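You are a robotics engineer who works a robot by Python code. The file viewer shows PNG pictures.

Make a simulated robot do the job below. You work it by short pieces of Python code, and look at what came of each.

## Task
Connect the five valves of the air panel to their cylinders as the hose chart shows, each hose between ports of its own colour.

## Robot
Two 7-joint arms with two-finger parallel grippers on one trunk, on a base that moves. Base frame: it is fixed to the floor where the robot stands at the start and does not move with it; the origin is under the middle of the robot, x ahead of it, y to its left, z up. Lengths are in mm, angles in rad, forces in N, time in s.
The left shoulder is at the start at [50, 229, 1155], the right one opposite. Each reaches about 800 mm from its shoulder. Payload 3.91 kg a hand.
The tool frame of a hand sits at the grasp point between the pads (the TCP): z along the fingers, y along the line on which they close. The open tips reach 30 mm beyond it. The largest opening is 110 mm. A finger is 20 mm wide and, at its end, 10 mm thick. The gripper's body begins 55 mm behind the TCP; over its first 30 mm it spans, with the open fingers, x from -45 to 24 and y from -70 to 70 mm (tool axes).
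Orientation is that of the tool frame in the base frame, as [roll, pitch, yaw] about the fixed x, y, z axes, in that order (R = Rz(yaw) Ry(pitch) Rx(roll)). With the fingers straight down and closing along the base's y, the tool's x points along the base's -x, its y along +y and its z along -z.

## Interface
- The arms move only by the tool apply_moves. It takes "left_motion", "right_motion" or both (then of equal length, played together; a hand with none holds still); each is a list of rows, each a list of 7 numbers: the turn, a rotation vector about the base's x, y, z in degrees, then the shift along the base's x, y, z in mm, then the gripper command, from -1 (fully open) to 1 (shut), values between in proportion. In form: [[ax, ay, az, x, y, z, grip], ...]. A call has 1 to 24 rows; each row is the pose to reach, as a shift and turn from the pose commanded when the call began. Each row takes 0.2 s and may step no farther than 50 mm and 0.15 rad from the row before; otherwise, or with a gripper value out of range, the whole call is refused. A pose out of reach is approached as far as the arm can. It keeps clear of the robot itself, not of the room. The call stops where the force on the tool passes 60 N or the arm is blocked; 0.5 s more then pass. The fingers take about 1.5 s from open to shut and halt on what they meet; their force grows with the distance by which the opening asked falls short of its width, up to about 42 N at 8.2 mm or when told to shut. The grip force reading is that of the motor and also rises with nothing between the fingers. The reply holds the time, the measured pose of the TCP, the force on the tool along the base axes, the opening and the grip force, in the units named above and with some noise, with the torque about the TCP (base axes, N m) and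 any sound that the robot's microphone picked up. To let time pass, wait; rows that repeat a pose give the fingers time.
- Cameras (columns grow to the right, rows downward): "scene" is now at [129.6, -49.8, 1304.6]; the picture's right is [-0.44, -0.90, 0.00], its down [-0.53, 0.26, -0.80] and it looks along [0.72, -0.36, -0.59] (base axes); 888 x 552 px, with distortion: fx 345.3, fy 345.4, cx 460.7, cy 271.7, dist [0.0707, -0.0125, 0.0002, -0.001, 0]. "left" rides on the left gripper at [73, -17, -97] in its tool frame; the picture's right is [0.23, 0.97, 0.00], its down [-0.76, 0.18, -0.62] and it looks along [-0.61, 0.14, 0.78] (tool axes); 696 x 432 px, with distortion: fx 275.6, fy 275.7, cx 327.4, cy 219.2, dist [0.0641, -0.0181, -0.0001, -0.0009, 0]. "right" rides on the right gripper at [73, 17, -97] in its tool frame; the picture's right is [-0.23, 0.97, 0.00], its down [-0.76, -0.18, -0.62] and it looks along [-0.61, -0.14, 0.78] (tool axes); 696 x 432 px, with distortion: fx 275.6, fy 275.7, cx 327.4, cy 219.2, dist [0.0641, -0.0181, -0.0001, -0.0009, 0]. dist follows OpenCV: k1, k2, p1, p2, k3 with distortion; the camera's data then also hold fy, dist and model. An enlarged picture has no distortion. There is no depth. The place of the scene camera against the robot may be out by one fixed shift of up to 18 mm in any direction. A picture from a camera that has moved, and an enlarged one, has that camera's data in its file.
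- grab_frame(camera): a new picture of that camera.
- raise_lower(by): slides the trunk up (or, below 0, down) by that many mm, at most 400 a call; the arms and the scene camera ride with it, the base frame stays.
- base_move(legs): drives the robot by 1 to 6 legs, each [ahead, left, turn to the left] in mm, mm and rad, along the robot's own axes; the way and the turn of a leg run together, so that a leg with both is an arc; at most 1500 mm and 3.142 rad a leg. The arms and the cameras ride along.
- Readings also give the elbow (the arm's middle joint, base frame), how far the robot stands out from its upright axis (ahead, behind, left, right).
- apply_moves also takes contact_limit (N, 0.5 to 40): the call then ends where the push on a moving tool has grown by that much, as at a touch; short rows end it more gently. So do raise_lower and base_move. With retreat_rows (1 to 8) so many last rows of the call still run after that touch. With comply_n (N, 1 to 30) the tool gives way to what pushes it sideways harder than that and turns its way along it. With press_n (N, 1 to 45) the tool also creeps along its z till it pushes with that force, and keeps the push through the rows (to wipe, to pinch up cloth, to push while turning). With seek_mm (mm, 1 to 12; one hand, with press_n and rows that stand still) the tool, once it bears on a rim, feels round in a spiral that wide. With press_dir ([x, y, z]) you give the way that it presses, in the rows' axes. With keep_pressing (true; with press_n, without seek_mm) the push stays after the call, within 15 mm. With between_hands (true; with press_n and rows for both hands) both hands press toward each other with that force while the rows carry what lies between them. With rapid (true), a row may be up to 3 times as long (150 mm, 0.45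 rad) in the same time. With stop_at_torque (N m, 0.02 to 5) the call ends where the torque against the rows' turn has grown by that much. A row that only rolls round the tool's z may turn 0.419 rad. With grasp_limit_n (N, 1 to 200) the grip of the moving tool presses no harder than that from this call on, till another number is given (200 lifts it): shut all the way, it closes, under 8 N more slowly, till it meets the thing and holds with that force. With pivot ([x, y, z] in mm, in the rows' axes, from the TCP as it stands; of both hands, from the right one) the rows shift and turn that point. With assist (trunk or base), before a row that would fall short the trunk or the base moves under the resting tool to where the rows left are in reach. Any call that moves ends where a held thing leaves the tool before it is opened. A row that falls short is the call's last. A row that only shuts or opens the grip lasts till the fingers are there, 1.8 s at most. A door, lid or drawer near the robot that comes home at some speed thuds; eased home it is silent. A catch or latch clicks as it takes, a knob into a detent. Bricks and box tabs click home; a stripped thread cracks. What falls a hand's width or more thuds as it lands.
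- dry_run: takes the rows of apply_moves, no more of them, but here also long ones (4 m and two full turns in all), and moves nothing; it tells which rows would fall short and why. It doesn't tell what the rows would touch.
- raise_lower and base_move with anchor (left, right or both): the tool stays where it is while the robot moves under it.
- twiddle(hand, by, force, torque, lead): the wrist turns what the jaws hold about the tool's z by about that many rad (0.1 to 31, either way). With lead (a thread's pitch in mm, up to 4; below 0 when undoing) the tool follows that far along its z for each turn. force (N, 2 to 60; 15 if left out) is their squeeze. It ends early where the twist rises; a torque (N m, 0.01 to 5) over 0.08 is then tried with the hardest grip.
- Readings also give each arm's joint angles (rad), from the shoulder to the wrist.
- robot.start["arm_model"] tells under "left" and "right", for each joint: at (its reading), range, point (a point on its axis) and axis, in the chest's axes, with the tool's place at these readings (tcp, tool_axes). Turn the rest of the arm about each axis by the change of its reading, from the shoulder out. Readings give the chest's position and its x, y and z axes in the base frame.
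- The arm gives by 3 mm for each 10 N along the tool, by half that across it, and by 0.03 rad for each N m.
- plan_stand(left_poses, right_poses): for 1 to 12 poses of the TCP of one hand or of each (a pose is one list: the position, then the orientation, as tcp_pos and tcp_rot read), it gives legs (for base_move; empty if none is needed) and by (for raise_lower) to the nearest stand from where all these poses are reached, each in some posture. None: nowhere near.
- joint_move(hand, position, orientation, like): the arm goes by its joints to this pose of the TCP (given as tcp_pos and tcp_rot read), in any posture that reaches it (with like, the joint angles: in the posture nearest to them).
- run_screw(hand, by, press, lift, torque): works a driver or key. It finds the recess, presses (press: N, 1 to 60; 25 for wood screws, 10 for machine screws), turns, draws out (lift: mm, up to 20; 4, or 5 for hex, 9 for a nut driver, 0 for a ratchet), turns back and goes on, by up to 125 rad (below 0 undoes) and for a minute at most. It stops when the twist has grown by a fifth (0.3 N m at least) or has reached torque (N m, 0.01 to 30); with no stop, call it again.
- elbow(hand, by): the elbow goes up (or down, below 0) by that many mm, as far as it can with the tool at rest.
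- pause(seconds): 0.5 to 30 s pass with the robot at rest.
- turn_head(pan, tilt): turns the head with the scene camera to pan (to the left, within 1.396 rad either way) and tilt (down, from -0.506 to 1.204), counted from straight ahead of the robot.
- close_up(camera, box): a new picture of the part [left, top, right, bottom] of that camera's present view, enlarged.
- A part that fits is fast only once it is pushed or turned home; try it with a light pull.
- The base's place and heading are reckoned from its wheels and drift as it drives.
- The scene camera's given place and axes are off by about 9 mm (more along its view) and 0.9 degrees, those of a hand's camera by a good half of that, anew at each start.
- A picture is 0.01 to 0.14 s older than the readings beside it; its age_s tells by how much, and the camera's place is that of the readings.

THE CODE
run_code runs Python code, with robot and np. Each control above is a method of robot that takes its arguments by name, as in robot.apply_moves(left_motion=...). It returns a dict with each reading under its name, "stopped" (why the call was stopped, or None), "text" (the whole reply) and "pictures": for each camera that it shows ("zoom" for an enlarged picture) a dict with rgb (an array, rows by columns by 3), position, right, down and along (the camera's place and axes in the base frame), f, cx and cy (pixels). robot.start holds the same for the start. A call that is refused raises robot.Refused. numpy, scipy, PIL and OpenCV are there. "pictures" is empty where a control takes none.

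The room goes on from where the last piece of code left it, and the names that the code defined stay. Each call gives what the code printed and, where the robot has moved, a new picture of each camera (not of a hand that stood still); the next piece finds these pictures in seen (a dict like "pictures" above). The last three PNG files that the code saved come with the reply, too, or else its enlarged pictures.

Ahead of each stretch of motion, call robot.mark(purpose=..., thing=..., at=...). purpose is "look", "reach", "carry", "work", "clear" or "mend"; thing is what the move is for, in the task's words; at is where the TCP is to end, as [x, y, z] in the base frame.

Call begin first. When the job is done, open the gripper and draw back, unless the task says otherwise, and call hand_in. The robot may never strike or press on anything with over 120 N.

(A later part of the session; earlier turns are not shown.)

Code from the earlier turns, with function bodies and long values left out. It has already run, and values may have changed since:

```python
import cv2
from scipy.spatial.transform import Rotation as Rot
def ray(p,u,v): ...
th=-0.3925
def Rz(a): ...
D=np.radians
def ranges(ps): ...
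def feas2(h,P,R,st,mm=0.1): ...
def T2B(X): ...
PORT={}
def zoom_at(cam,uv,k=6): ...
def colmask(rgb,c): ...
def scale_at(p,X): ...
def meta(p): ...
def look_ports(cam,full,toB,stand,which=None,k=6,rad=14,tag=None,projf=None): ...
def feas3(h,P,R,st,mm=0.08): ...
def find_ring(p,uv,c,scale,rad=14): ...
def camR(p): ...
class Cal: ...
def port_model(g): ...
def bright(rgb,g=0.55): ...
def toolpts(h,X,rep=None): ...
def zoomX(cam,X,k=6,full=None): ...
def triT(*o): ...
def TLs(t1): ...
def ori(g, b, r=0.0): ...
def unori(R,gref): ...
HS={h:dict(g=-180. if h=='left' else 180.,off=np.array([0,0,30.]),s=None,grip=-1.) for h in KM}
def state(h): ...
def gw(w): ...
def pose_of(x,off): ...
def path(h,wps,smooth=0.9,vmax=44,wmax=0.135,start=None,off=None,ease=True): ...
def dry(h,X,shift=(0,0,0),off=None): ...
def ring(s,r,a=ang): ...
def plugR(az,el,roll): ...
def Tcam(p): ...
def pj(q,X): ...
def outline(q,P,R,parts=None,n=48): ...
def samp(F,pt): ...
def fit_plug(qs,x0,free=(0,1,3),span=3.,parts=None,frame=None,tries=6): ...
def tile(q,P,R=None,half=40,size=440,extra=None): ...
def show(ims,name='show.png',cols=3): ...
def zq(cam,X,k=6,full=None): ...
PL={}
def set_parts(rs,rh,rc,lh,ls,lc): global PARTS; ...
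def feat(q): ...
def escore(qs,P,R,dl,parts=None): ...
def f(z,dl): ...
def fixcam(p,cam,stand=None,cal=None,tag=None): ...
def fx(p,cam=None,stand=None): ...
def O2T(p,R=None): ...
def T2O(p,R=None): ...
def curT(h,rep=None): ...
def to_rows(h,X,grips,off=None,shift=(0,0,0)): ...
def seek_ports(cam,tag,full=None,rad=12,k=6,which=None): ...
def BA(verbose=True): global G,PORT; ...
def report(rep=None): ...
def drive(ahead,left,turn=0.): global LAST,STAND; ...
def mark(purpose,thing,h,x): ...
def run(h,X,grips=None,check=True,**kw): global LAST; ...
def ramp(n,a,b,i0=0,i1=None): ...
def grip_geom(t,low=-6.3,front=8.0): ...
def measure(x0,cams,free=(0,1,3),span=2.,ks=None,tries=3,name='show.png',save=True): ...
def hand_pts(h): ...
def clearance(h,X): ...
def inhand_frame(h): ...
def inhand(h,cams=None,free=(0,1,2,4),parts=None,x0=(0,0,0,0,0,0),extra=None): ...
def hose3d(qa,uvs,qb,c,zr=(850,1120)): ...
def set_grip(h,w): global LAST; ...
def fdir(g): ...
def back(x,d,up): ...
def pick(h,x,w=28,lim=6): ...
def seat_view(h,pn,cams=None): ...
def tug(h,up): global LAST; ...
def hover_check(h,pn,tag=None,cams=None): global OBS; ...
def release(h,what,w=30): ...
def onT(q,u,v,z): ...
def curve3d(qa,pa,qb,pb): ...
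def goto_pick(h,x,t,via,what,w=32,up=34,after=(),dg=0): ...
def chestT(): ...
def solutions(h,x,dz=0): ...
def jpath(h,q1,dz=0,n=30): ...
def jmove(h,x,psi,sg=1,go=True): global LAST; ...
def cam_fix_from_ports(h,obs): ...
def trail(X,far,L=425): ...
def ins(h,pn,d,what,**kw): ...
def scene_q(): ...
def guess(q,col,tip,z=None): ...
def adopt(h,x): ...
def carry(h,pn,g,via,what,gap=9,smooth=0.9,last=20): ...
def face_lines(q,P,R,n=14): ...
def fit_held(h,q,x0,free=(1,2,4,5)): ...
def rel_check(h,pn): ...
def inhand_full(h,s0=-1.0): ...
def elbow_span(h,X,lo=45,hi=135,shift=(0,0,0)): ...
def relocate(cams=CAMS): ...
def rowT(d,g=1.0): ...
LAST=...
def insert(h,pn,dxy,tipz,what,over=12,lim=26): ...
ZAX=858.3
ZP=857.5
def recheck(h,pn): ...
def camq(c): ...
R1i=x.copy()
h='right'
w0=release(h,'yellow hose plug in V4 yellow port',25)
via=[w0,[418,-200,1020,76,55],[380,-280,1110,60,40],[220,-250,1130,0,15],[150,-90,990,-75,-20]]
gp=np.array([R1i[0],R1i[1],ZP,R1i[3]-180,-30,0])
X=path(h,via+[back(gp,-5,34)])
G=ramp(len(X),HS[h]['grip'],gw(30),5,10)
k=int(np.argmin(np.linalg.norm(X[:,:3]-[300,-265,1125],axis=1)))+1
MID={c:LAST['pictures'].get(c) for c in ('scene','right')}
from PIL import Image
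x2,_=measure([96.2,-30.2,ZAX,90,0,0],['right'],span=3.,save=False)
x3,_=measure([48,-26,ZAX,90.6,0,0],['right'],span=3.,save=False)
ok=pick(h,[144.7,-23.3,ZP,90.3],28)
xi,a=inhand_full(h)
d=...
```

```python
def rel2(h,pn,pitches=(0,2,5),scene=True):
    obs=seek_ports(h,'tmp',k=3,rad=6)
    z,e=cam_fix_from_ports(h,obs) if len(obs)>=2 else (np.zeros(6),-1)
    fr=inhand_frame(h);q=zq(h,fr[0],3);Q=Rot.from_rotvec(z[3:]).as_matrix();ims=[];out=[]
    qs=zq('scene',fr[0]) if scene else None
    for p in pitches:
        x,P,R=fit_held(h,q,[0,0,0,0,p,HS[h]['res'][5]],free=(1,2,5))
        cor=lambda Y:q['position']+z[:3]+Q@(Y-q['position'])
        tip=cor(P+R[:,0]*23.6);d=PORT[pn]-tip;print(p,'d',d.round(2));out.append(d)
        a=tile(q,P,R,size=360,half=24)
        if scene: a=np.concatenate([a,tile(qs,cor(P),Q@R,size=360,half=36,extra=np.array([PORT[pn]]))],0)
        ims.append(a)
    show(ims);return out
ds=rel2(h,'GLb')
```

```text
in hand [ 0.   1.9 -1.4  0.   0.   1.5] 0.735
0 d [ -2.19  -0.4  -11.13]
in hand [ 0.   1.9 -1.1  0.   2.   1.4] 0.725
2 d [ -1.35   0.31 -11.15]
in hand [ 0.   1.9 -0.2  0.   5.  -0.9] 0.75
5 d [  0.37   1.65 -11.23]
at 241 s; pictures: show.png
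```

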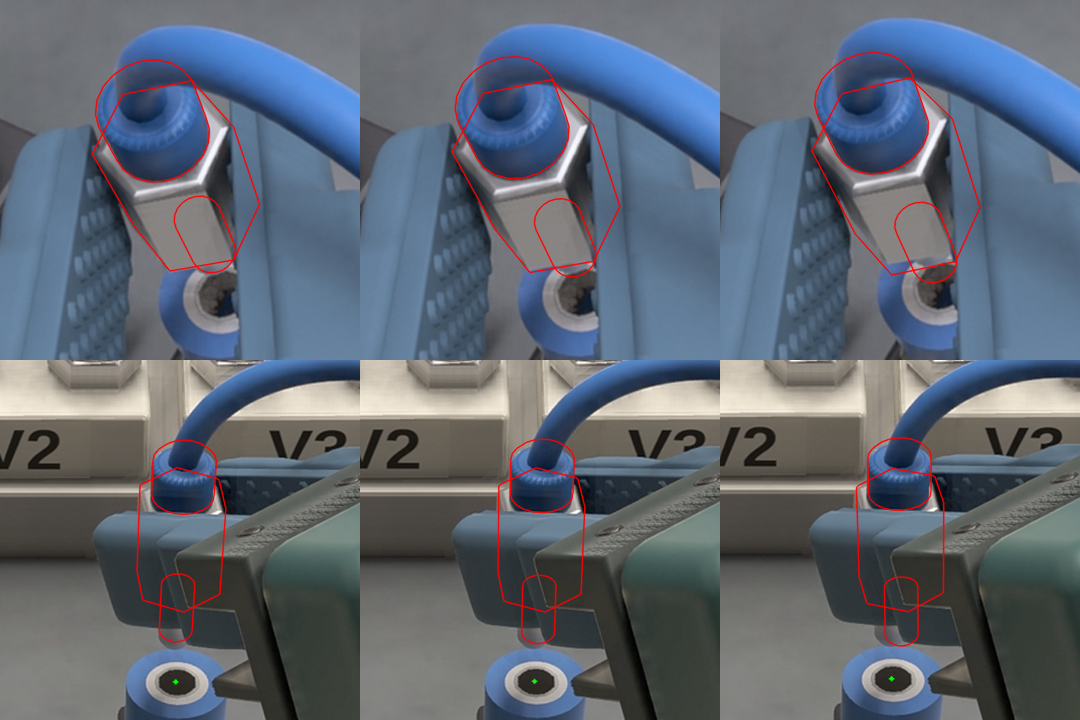

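```python
r=ins(h,'GLb',np.array([-1.8,-0.3,-11.1]),'blue hose plug into GAUGE LIFT blue port');print(r);report()
```

```text
depth 12.2 moved [ -1.8  -2.6 -23.3   0.3   2.2  -0.3] F [ 0.4  0.7 20.3] heard snap stopped None []
tug force [4.87, 1.55, -2.33] [4.5, 1.1, -3.3] rise -0.8 None
True
t 244.2 stopped: None
EXTRA {'left_mean force': [0.15, 0.35, 0.18], 'right_mean force': [4.87, 1.55, -2.33], "right joints allow a turn about the tool's z of": [3.142, -4.189]}
left x [ 348.   279.7 1190.5   15.1   15.9    0.3] w 30.0 gf 0.0 F [0.2 0.6 0.5] q [ 2.08  0.49 -1.67  1.17 -1.43  1.71  0.91] E [  64.  433. 1306.]
right x [278.   51.7 936.5  38.1  60.1   0.3] w 17.0 gf 42.3 F [ 3.7  2.7 -3.3] q [ 1.19  0.76 -1.55  2.08 -2.82  0.79  1.1 ] E [  48. -351. 1077.]
chest [-229.3   71.  1164.5]
at 244 s; pictures: scene, right
```

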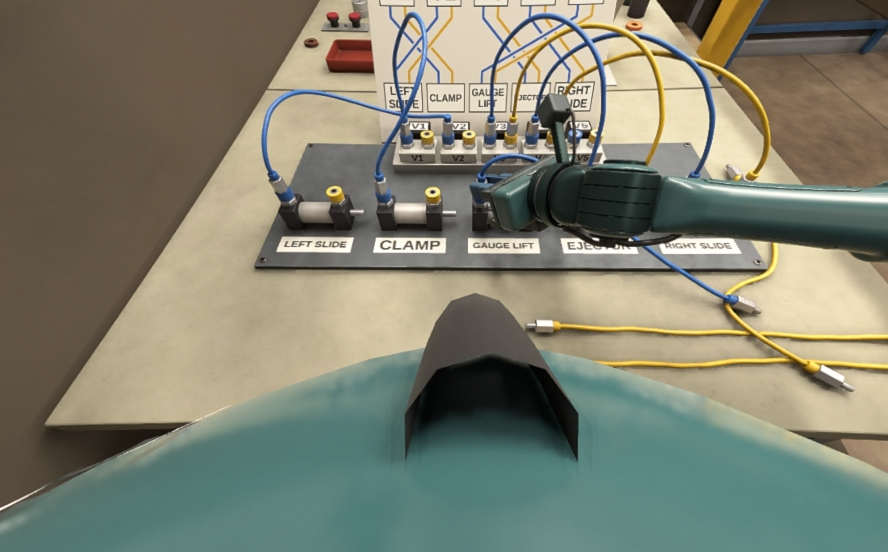

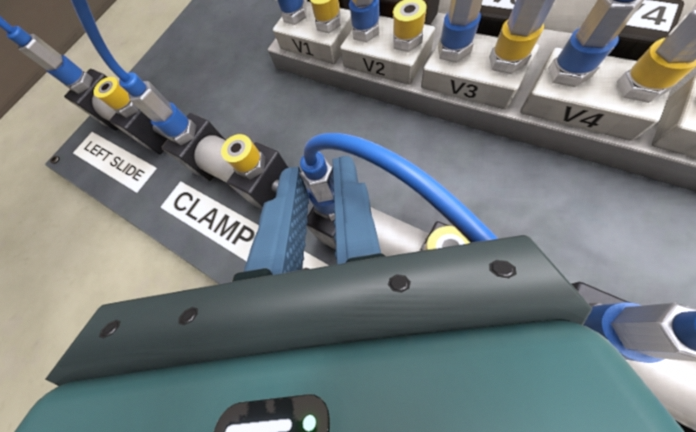

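```python
p=robot.close_up(camera='scene',box=[660,230,888,400])['pictures']['zoom']
Image.fromarray(p['rgb']).save('a.png')
p=robot.close_up(camera='scene',box=[700,275,790,331])['pictures']['zoom']
Image.fromarray(p['rgb']).save('b.png')
q=scene_q();g=guess(q,(727,298),(760,311));print(g)
x,ims=measure(g,['scene'],free=(0,1,3,4),span=3.);R1t=x
```

```text
[np.float64(134.03026033789703), np.float64(-295.7299659264606), 858.3, np.float64(-120.82924350953718)]
plug [ 133.15 -295.94  858.3  -111.17  -11.15    0.  ] 0.516
at 244 s; pictures: a.png, b.png, show.png
```

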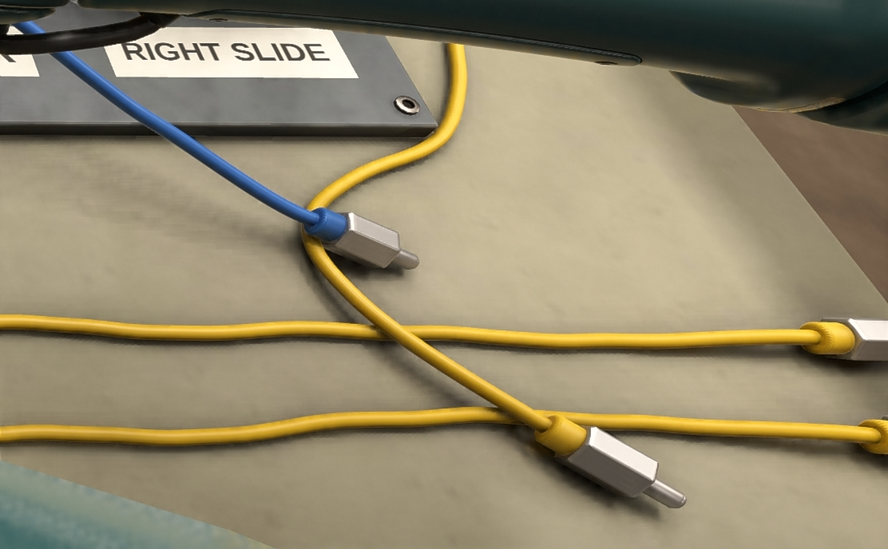

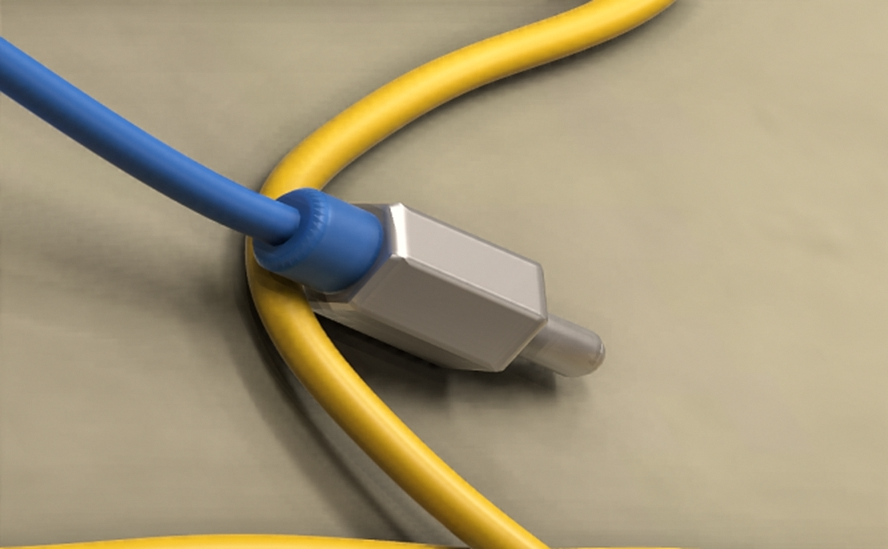

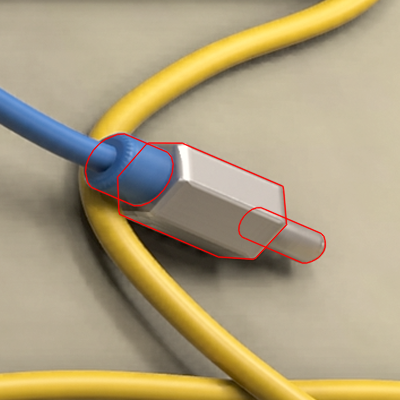

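```python
q=scene_q();print(q['position'].round(0))
def arc_plane(pa,pb,px):
    a,b=PORT[pa],PORT[pb];n=np.cross(b-a,[0,0,1.]);n/=np.linalg.norm(n);out=[]
    for u,v in px:
        o,d=ray(q,u,v);out.append(o+d*((a-o)@n)/(d@n))
    return np.array(out)
ARC={}
ARC['3b']=arc_plane('V3b','EJb',[(491,100),(494,60),(512,27),(545,14),(575,24),(597,60),(604,100),(600,140)])
ARC['3y']=arc_plane('V3y','EJy',[(513,100),(521,60),(548,31),(585,24),(625,34),(653,62),(662,105),(655,150)])
ARC['4b']=arc_plane('V4b','RSb',[(537,95),(550,62),(580,42),(620,35),(665,43),(698,70),(712,110),(707,150)])
ARC['4y']=arc_plane('V4y','RSy',[(565,95),(585,70),(625,55),(675,52),(720,63),(755,95),(768,130),(763,160)])
for k,v in ARC.items(): print(k,v.round(0).tolist())
pl=robot.grab_frame(camera='left')['pictures']['left'];Image.fromarray(pl['rgb']).save('a.png')
ql=Tcam(fixcam(pl,'left'));im=np.ascontiguousarray(pl['rgb']).copy()
```

```text
[-113.   74. 1276.]
3b [[426.0, 35.0, 983.0], [426.0, 34.0, 1039.0], [405.0, 16.0, 1086.0], [368.0, -16.0, 1112.0], [335.0, -45.0, 1113.0], [306.0, -70.0, 1090.0], [288.0, -86.0, 1056.0], [279.0, -94.0, 1011.0]]
3y [[427.0, 0.0, 982.0], [424.0, -4.0, 1040.0], [401.0, -30.0, 1083.0], [369.0, -65.0, 1101.0], [336.0, -103.0, 1102.0], [309.0, -133.0, 1085.0], [290.0, -155.0, 1047.0], [279.0, -168.0, 995.0]]
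4b [[426.0, -36.0, 990.0], [420.0, -44.0, 1038.0], [399.0, -73.0, 1071.0], [372.0, -111.0, 1088.0], [341.0, -153.0, 1090.0], [315.0, -190.0, 1073.0], [294.0, -218.0, 1037.0], [282.0, -234.0, 991.0]]
4y [[422.0, -77.0, 991.0], [412.0, -94.0, 1031.0], [389.0, -132.0, 1059.0], [360.0, -179.0, 1072.0], [334.0, -222.0, 1070.0], [308.0, -266.0, 1046.0], [289.0, -295.0, 1012.0], [280.0, -311.0, 976.0]]
at 244 s; pictures: a.png
```

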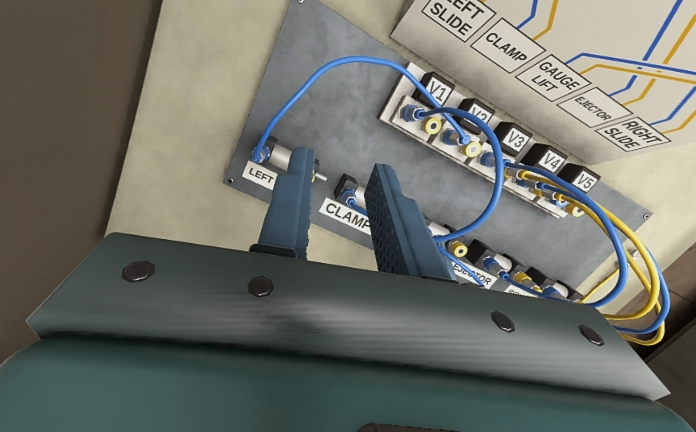

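```python
from scipy.interpolate import CubicSpline
def densify(k,pa,pb,A):
    P=np.vstack([PORT[pa]+[0,0,10],PORT[pa]+[0,0,32],A,PORT[pb]+[0,0,32],PORT[pb]+[0,0,10]]);s=np.r_[0,np.cumsum(np.linalg.norm(np.diff(P,axis=0),axis=1))]
    return CubicSpline(s,P)(np.linspace(0,s[-1],90))
HOSE={k:densify(k,a,b,ARC[k]) for k,a,b in [('3b','V3b','EJb'),('3y','V3y','EJy'),('4b','V4b','RSb'),('4y','V4y','RSy')]}
def boxd(L,lo,hi):
    return np.linalg.norm(np.maximum(np.maximum(lo-L,L-hi),0),axis=1)
def hose_gap(h,x,P,off=None,w=20):
    p,R=pose_of(np.array(list(x)+[0]*(6-len(x)),float),HS[h]['off'] if off is None else off);L=(P-p)@R;s=1 if h=='left' else -1
    d={'fing':boxd(L,np.array([-10,-w/2-14,-55]),np.array([10,w/2+14,30])).min(),'body':boxd(L,np.array([-45,-70,-85]),np.array([24,70,-55])).min(),
       'body2':boxd(L,np.array([-45,-55,-135]),np.array([24,55,-85])).min(),
       'cam':(np.linalg.norm(L-[78,-17*s,-108],axis=1)-28).min(),'wrist':(boxd(L,np.array([0,0,-290]),np.array([0,0,-135]))-45).min()}
    k=min(d,key=d.get);return round(d[k]-3),k
def hose_clear(h,X,H=None,off=None):
    H=H or HOSE
    return {k:min((hose_gap(h,x,P,off)+(i,) for i,x in enumerate(X))) for k,P in H.items()}
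off60,_=grip_geom(60)
gp=np.array([133,-296,861,69,-19,0.])
CAR=[[140,-280,920,69,-19],[185,-200,1120,80,-35],[260,-150,1230,95,-40],[380,-140,1220,95,-10],[430,-172,1130,82,40],[432,-178,1050,80,58],[428,-160,985,79,60],[424,-111.2,959,78,60]]
X=path(h,CAR,start=gp,off=off60,smooth=0.7);print(len(X),clearance(h,X),hose_clear(h,X,off=off60))
print(np.round(np.linalg.norm(X[:,:3]-(PORT['GLb']+[0,0,31]),axis=1)))
via=[back(state(h),38,28),[200,-60,1020,45,35],[150,-240,980,62,0]]
X0=path(h,via+[back(gp,-5,34)]);print(len(X0),clearance(h,X0),hose_clear(h,X0))
print(dry(h,list(X0[len(X0)%4::4])+[gp]+list(X[(len(X)-1)%2::2])+[X[-1]-[0,0,38,0,0,0]]))
print(len(X0[len(X0)%4::4]),len(X[(len(X)-1)%2::2]))
```

```text
27 {'wall': 515.0, 'rail': 147.0, 'table': 100.0, 'chart': 4.0, 'ports': 26.0} {'3b': (63, 'cam', 3), '3y': (51, 'body', 26), '4b': (34, 'body', 24), '4y': (7, 'body', 24)}
[380. 362. 343. 328. 318. 313. 312. 315. 321. 331. 335. 335. 336. 337. 335. 331. 328. 325. 322. 320. 315. 305. 291. 273. 248. 226. 218.]
14 {'wall': 481.0, 'rail': 219.0, 'table': 102.0, 'chart': 209.0, 'ports': 14.0} {'3b': (35, 'body', 1), '3y': (55, 'cam', 12), '4b': (61, 'body', 13), '4y': (68, 'body', 13)}
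right hand would fall short: row 12, 13, 14, 15 (row 12: joint 6 at its end (1 is at the shoulder); short by 12.0 mm and 0.07 rad; another posture of the arm reaches the last pose; with assist the robot looks for a place from which the rows are in reach)
3 14
at 244 s; pictures: scene
```

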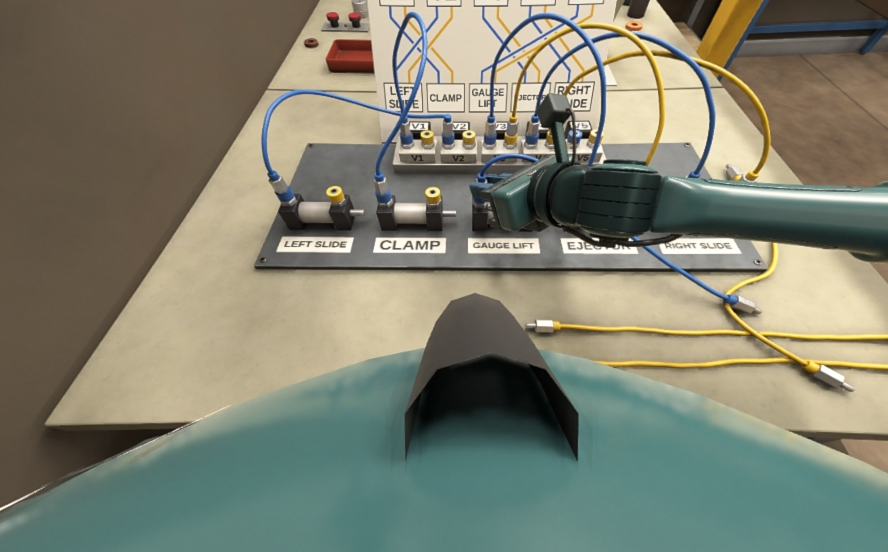

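```python
CAR=[[140,-280,920,69,-17],[180,-200,1100,66,5],[255,-140,1195,70,20],[370,-140,1190,78,35],[426,-172,1125,80,50],[430,-180,1050,80,58],[428,-162,985,79,60],[424,-111.2,959,78,60]]
X=path(h,CAR,start=gp,off=off60,smooth=0.7);print(len(X),clearance(h,X),hose_clear(h,X,off=off60))
print(np.round(np.linalg.norm(X[:,:3]-(PORT['GLb']+[0,0,31]),axis=1)))
print(dry(h,list(X0[len(X0)%3::3])+[gp]+list(X[(len(X)-1)%2::2])+[X[-1]-[0,0,38,0,0,0]]))
print(len(X0[len(X0)%3::3]),len(X[(len(X)-1)%2::2]))
```

```text
20 {'wall': 646.0, 'rail': 146.0, 'table': 101.0, 'chart': 9.0, 'ports': 26.0} {'3b': (86, 'body', 19), '3y': (51, 'body', 19), '4b': (34, 'body', 17), '4y': (7, 'body', 16)}
[380. 361. 342. 326. 314. 307. 302. 299. 300. 303. 305. 309. 311. 310. 303. 290. 273. 248. 226. 218.]
every row is in reach
4 10
at 244 s; pictures: scene
```

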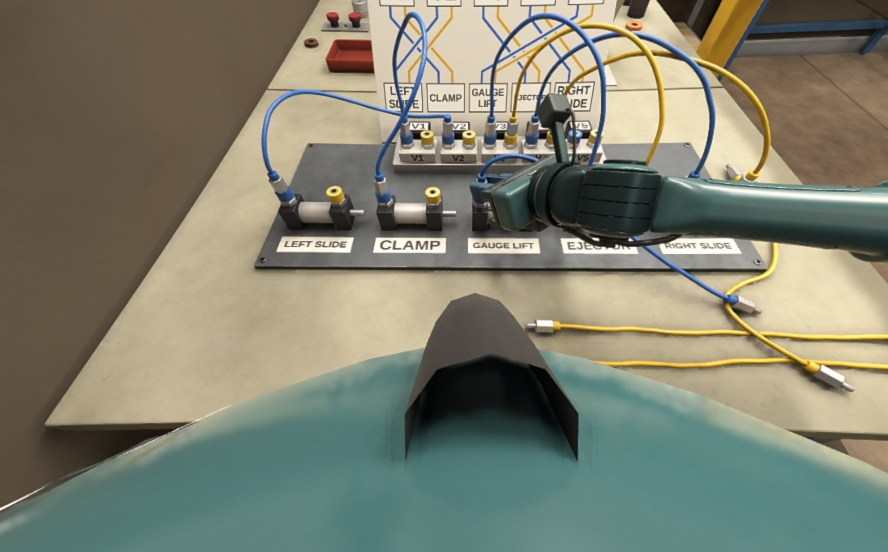

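```python
w0=release(h,'blue hose plug in GAUGE LIFT blue port',28)
HS[h]['off'],HS[h]['s']=grip_geom(60);HS[h]['th']=60
gp=np.array([133,-296,861,69,-20,0.])
X0=path(h,[w0,[200,-60,1020,45,35],[150,-240,980,62,0],back(gp,-5,36)])
mark('reach','blue hose tail plug',h,gp)
ok=run(h,X0,gw(28));report()
x,ims=measure(R1t+[0,0,2,0,0,0],['scene','right'],free=(0,1,2,3,4),span=3.,save=False)
ims+=[cv2.resize(a,(400,400)) for a in seat_view(h,'GLb',['scene'])]
show(ims)
```

```text
t 248.5 stopped: None
EXTRA {"right joints allow a turn about the tool's z of": [3.316, -2.618]}
left x [ 347.9  280.7 1189.5   15.1   16.     0.3] w 30.0 gf 0.1 F [ 0.5  0.1 -0.1] q [ 2.08  0.49 -1.67  1.17 -1.43  1.71  0.91] E [  61.  432. 1304.]
right x [ 134.5 -292.1  898.5   69.1  -20.3    0. ] w 27.6 gf 0.1 F [-0.4  0.6 -0.2] q [ 1.58  1.18 -1.8   2.05 -1.78  1.72 -0.31] E [ -38. -434. 1166.]
chest [-230.2   71.1 1167.5]
plug [ 131.46 -292.76  860.65 -111.52  -14.44    0.  ] 0.418
at 248 s; pictures: scene, right, show.png
```

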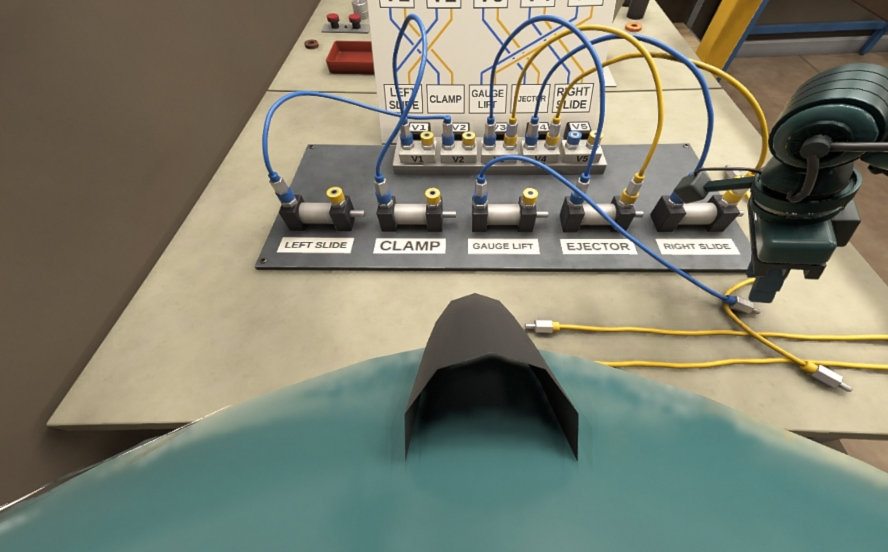

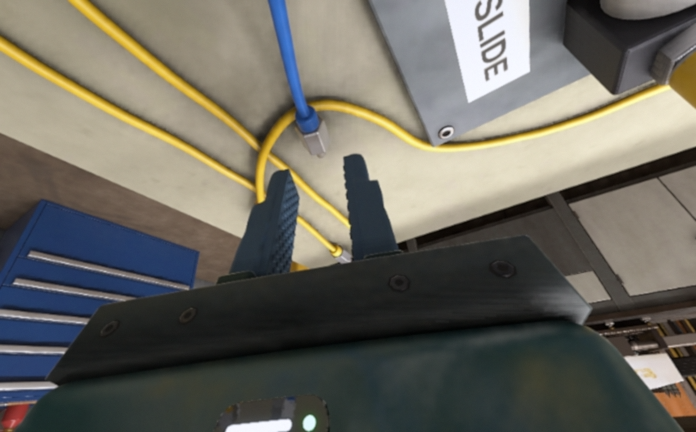

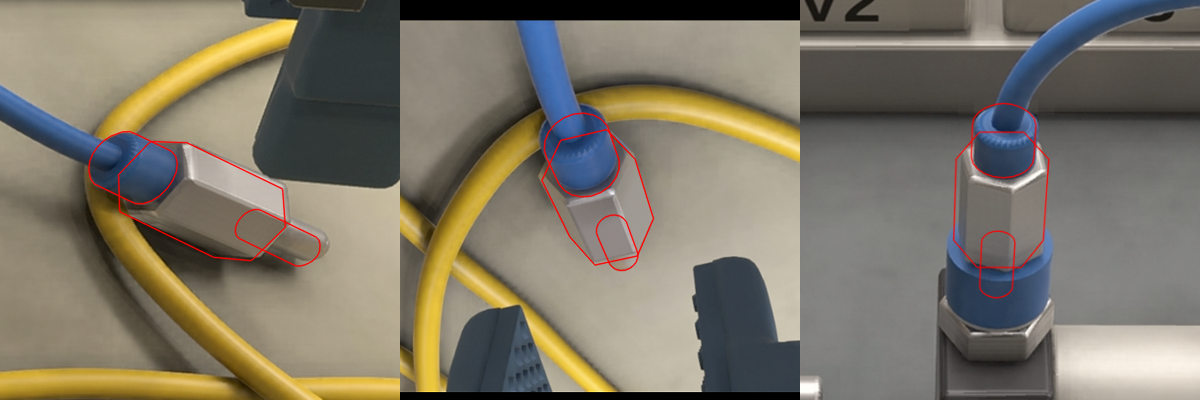

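```python
ok=pick(h,[131.3,-293.6,861.0,-111.5,-12.5],25);print(ok)
xi,a=inhand_full(h);show([a])
```

```text
at pick [-1.1  0.9  0.3  0.1  0.3 -0.2] None
width 16.7
True
in hand [-1.   1.6 -1.1  0.   5.4  3.6] 0.651
at 251 s; pictures: scene, right, show.png
```

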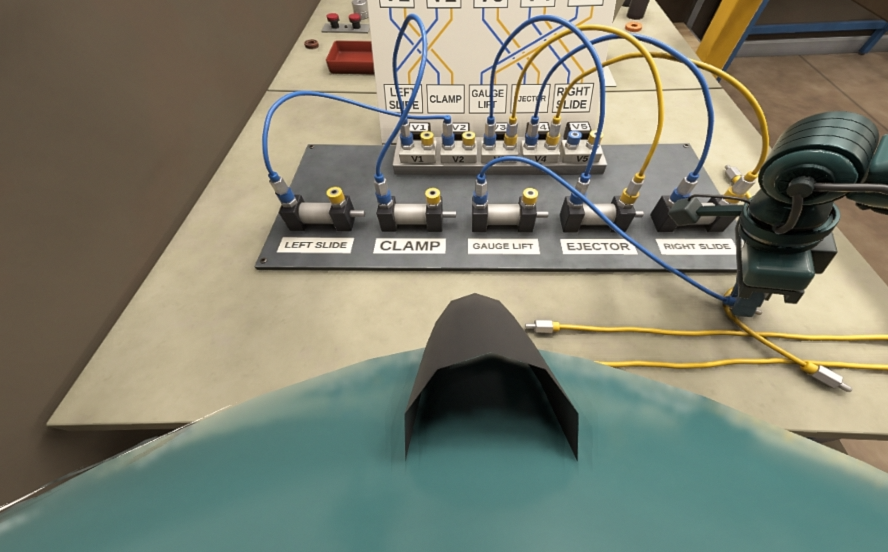

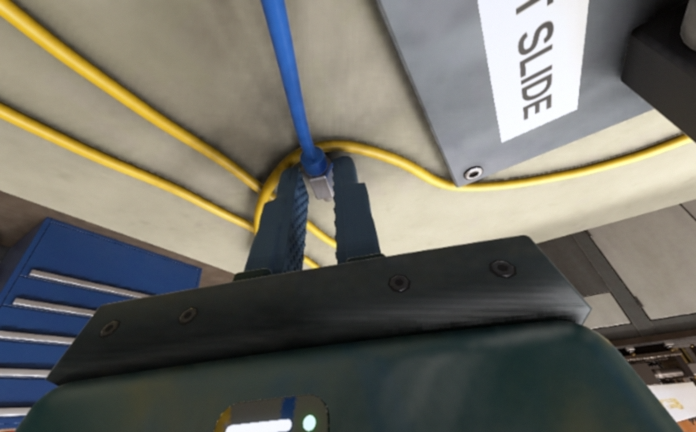

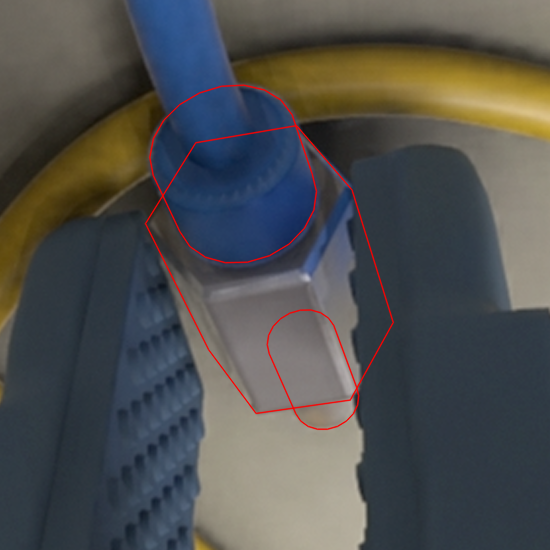

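```python
adopt(h,xi*[1,0.5,0.6,0,0,1])
CAR[0]=[138,-282,915,69,-15]
X=path(h,CAR[:4]+[[418,-166,1140,80,47]],smooth=0.7);print(len(X),clearance(h,X),hose_clear(h,X))
mark('carry','blue hose plug to V5 blue port',h,np.array([424,-111.2,938,78,60,0]))
ok=run(h,X);report()
```

```text
15 {'wall': 654.0, 'rail': 221.0, 'table': 104.0, 'chart': 20.0, 'ports': 99.0} {'3b': (93, 'cam', 1), '3y': (59, 'cam', 1), '4b': (61, 'fing', 13), '4y': (64, 'fing', 14)}
t 254.8 stopped: None
EXTRA {"right joints allow a turn about the tool's z of": [4.363, -1.745]}
left x [ 348.1  280.9 1189.4   15.1   16.     0.3] w 30.0 gf 0.1 F [ 0.5 -0.3  0.2] q [ 2.08  0.49 -1.67  1.17 -1.43  1.71  0.91] E [  64.  432. 1303.]
right x [ 418.7 -165.4 1139.9   80.2   46.8    0.2] w 16.7 gf 42.2 F [0.1 0.3 0.1] q [ 1.72  0.49 -1.26  0.42 -1.05  1.69 -1.3 ] E [ 103. -283. 1213.]
chest [-230.9   70.  1165.6]
at 255 s; pictures: scene, right
```

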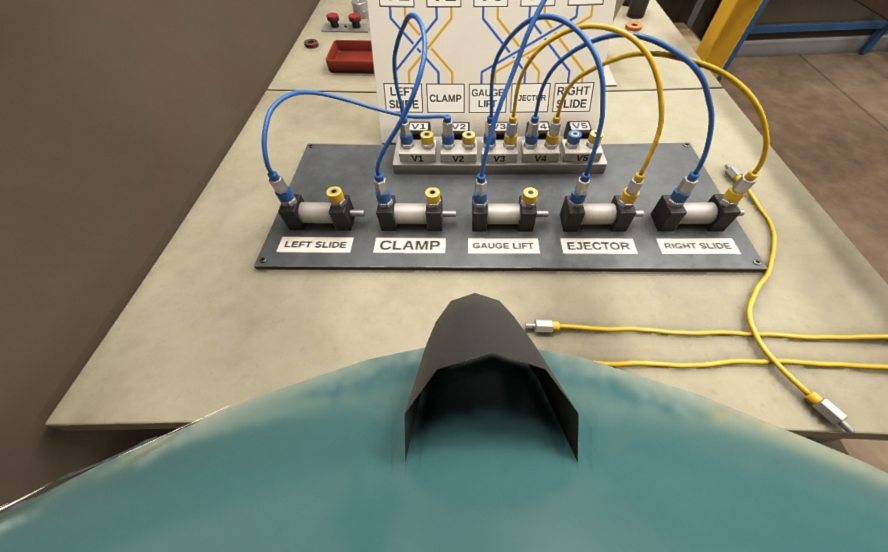

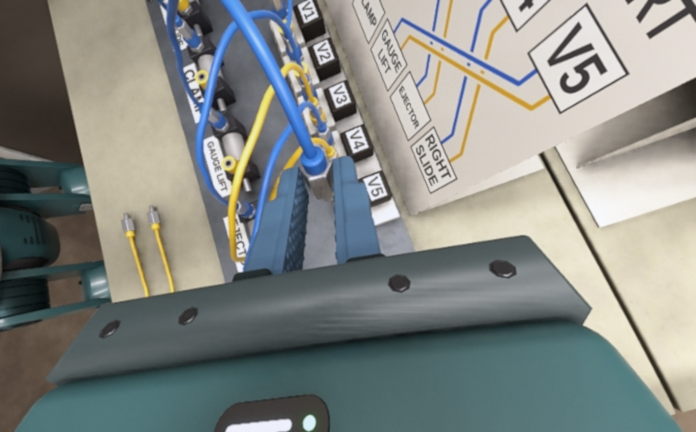

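```python
def carry2(h,pn,g,via,what,gap=9,smooth=0.8,last=0,pitches=(0,2.5,5),H=None,vmax=44):
    port=PORT[pn];hov=np.array([port[0],port[1],port[2]+23.6+gap,g,HS[h]['th'],0])
    X=path(h,list(via)+([hov+[0,0,last,0,0,0]] if last else [])+[hov],smooth=smooth,vmax=vmax);print(len(X),clearance(h,X),hose_clear(h,X,H))
    k=2 if len(X)>22 else 1
    t=dry(h,list(X[(len(X)-1)%k::k])+[hov-[0,0,20,0,0,0],hov-[0,0,38,0,0,0]])
    if 'every row' not in t: print('DRY',t);return None
    mark('carry',what,h,hov-[0,0,12.6+gap,0,0,0])
    if not run(h,X): return None
    report()
    return rel2(h,pn,pitches)
ds=carry2(h,'V5b',78,[[429,-180,1050,80,58],[428,-162,985,79,60]],'blue hose plug to V5 blue port',smooth=0.7,vmax=34)
```

```text
8 {'wall': 648.0, 'rail': 144.0, 'table': 113.0, 'chart': 12.0, 'ports': 26.0} {'3b': (86, 'body', 7), '3y': (50, 'body', 7), '4b': (33, 'body', 5), '4y': (5, 'body', 4)}
t 256.8 stopped: None
EXTRA {"right joints allow a turn about the tool's z of": [4.712, -1.571]}
left x [ 348.2  280.8 1189.4   15.1   16.     0.3] w 30.0 gf 0.1 F [ 0.3  0.  -0.8] q [ 2.08  0.49 -1.67  1.17 -1.43  1.71  0.91] E [  64.  432. 1303.]
right x [ 423.4 -112.   958.9   77.8   60.2   -0. ] w 16.7 gf 41.9 F [-0.2 -0.1 -0.7] q [ 1.24  0.58 -1.12  0.73 -0.92  1.28 -1.44] E [  81. -307. 1088.]
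chest [-231.    69.9 1165.6]
in hand [ 0.  -1.6 -3.   0.   0.   2. ] 0.645
0 d [ 1.24 -2.51 -8.85]
in hand [ 0.  -1.6 -2.2  0.   2.5  1.2] 0.686
2.5 d [ 1.61 -0.68 -8.87]
in hand [ 0.  -1.5 -1.7  0.   5.   1. ] 0.735
5 d [ 1.89  0.79 -8.93]
at 257 s; pictures: scene, right, show.png
```

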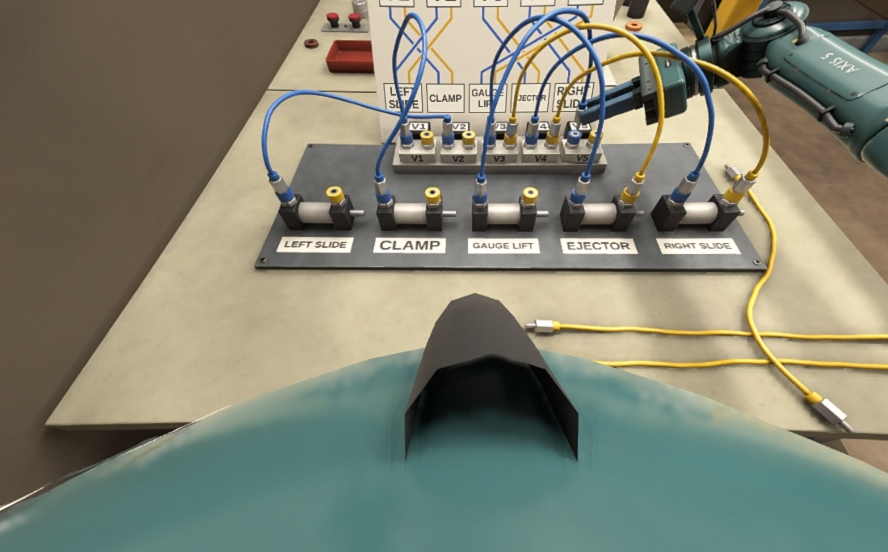

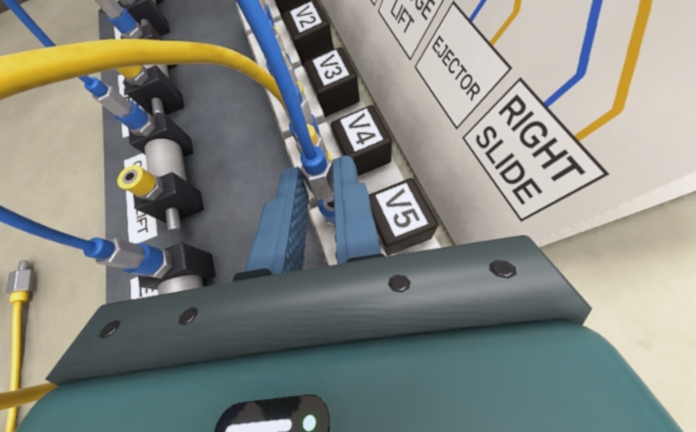

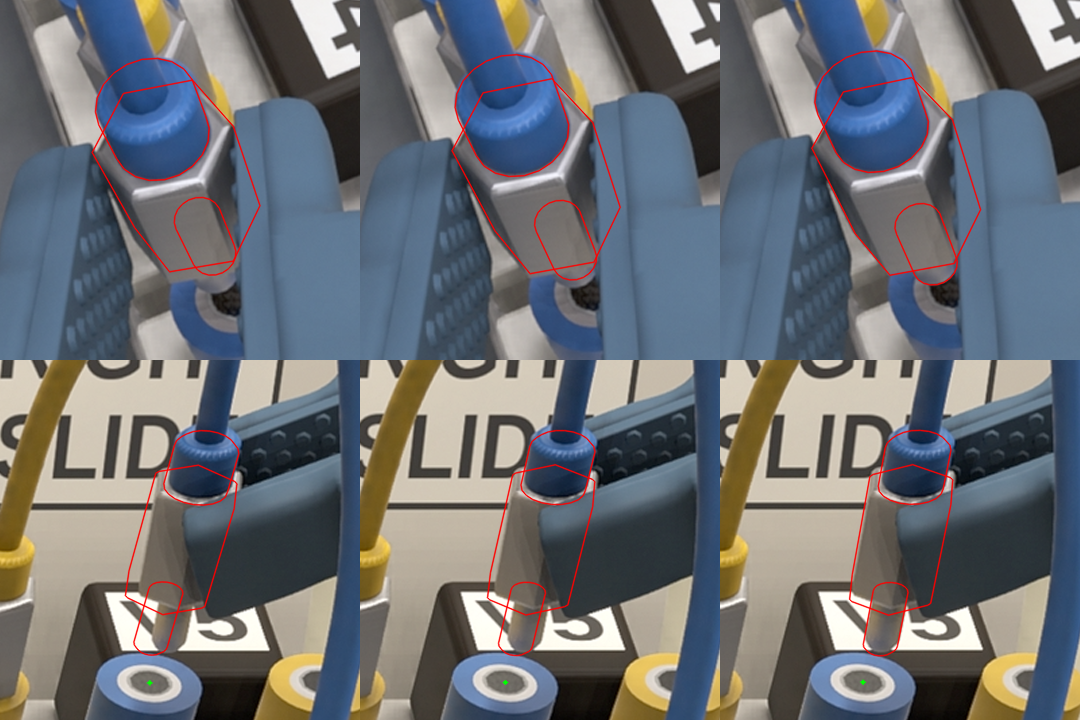

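```python
def ins2(h,pn,d,what,tilt=0,over=12,lim=26):
    port=PORT[pn];x=state(h);gap=-d[2]
    a=x.copy();a[:2]+=d[:2];a[:3]-=23.6*np.sin(D(tilt))*fdir(x[3]);a[4]+=tilt;a[2]-=max(gap-2.5,0);b=a.copy();b[2]=x[2]-gap-12.6-over
    X=np.array([a]+[a+(b-a)*(i+1)/8 for i in range(8)])
    X[:,:3]-=np.outer([0,0,0.2,0.6,1.0,1.4,1.8,2.1,2.3],fdir(x[3]))
    t=dry(h,X)
    if 'every row' not in t: print('DRY',t);return None
    mark('work',what,h,b+[0,0,over,0,0,0])
    run(h,X,check=False,contact_limit=lim)
    s=state(h);depth=x[2]-s[2]-gap;F=LAST[h+'_wrist_force']
    print('depth',round(depth,1),'moved',(s-x).round(1),'F',(Rz(-th)@F).round(1),'heard',LAST.get('heard'),'stopped',LAST['stopped'],[k for k in LAST if 'reach' in k])
    if 'snap' not in str(LAST.get('heard')) or LAST['stopped']: return False
    return tug(h,(s[2]-b[2])+3.5)
r=ins2(h,'V5b',np.array([1.7,1.0,-8.9]),'blue hose plug into V5 blue port',tilt=3.5);print(r);report()
```

```text
depth 12.1 moved [  1.7  -0.1 -21.    0.3   4.7  -0.3] F [-0.7  1.9 14.7] heard snap stopped None []
tug force [1.65, 3.58, -6.72] [2.0, 3.6, -7.1] rise -0.9 None
True
t 260.0 stopped: None
EXTRA {'left_mean force': [0.07, 0.06, -0.22], 'right_mean force': [1.65, 3.58, -6.72], "right joints allow a turn about the tool's z of": [4.712, -1.396]}
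left x [ 348.6  280.9 1189.5   15.1   15.9    0.3] w 30.0 gf 0.0 F [-0.5  0.1  0.3] q [ 2.08  0.49 -1.67  1.17 -1.43  1.71  0.91] E [  64.  432. 1303.]
right x [ 424.5 -114.7  937.1   78.1   63.     0.2] w 16.7 gf 42.1 F [ 0.5  4.1 -7.1] q [ 1.2   0.54 -1.08  0.63 -0.88  1.31 -1.54] E [  87. -300. 1074.]
chest [-228.5   70.2 1163.6]
at 260 s; pictures: scene, right
```

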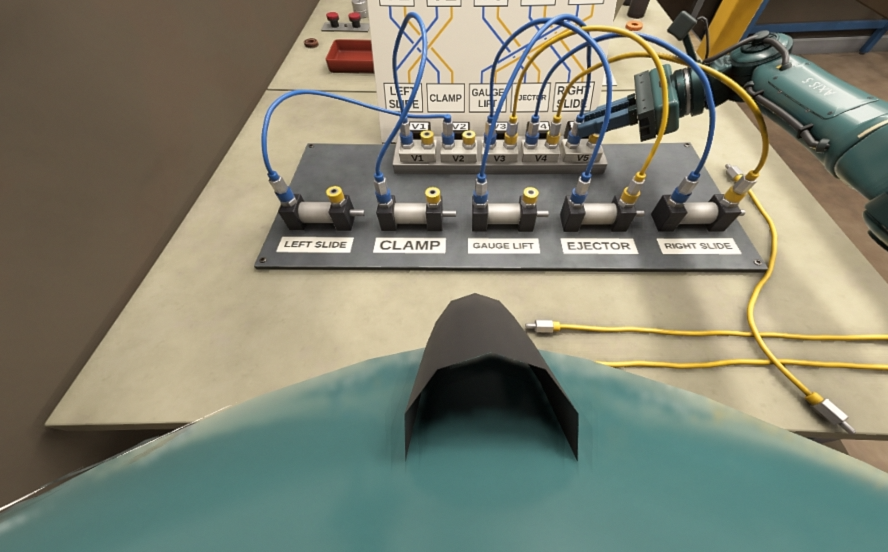

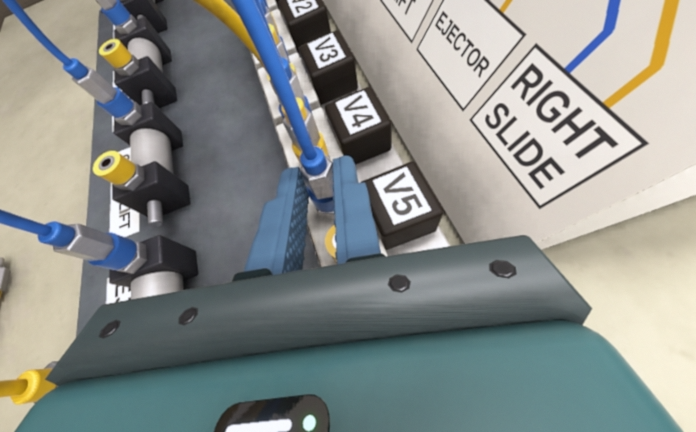

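```python
am=robot.start['arm_model']
for s in am: print(s,[np.round(j['range'],2).tolist() for j in (am[s]['joints'] if 'joints' in am[s] else [])] or list(am[s].keys()))
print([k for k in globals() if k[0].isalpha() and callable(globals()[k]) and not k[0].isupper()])
print({k:v for k,v in LAST.items() if 'stand' in k or 'out' in k})
```

```text
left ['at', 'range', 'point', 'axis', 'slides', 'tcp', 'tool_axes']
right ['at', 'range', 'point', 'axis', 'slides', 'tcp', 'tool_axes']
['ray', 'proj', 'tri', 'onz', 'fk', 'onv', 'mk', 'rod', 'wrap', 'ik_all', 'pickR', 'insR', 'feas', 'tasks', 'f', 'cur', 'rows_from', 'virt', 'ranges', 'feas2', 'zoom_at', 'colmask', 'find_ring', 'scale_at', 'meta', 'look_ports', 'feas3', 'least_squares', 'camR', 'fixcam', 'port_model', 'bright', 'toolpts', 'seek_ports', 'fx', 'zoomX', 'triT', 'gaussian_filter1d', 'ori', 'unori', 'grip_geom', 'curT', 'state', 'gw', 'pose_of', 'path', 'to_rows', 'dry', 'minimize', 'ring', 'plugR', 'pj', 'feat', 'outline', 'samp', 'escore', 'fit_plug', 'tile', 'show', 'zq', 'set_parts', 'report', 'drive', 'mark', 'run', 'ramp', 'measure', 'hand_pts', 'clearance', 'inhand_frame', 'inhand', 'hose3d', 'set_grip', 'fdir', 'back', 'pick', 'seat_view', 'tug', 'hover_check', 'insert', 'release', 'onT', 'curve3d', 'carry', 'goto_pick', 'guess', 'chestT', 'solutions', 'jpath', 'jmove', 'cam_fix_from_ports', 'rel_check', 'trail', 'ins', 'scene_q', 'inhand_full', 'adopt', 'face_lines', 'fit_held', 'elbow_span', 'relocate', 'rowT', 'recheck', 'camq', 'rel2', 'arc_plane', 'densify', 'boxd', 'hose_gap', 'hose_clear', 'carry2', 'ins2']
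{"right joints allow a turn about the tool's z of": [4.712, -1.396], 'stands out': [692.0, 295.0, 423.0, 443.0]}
at 260 s; pictures: none, as the robot has not moved
```

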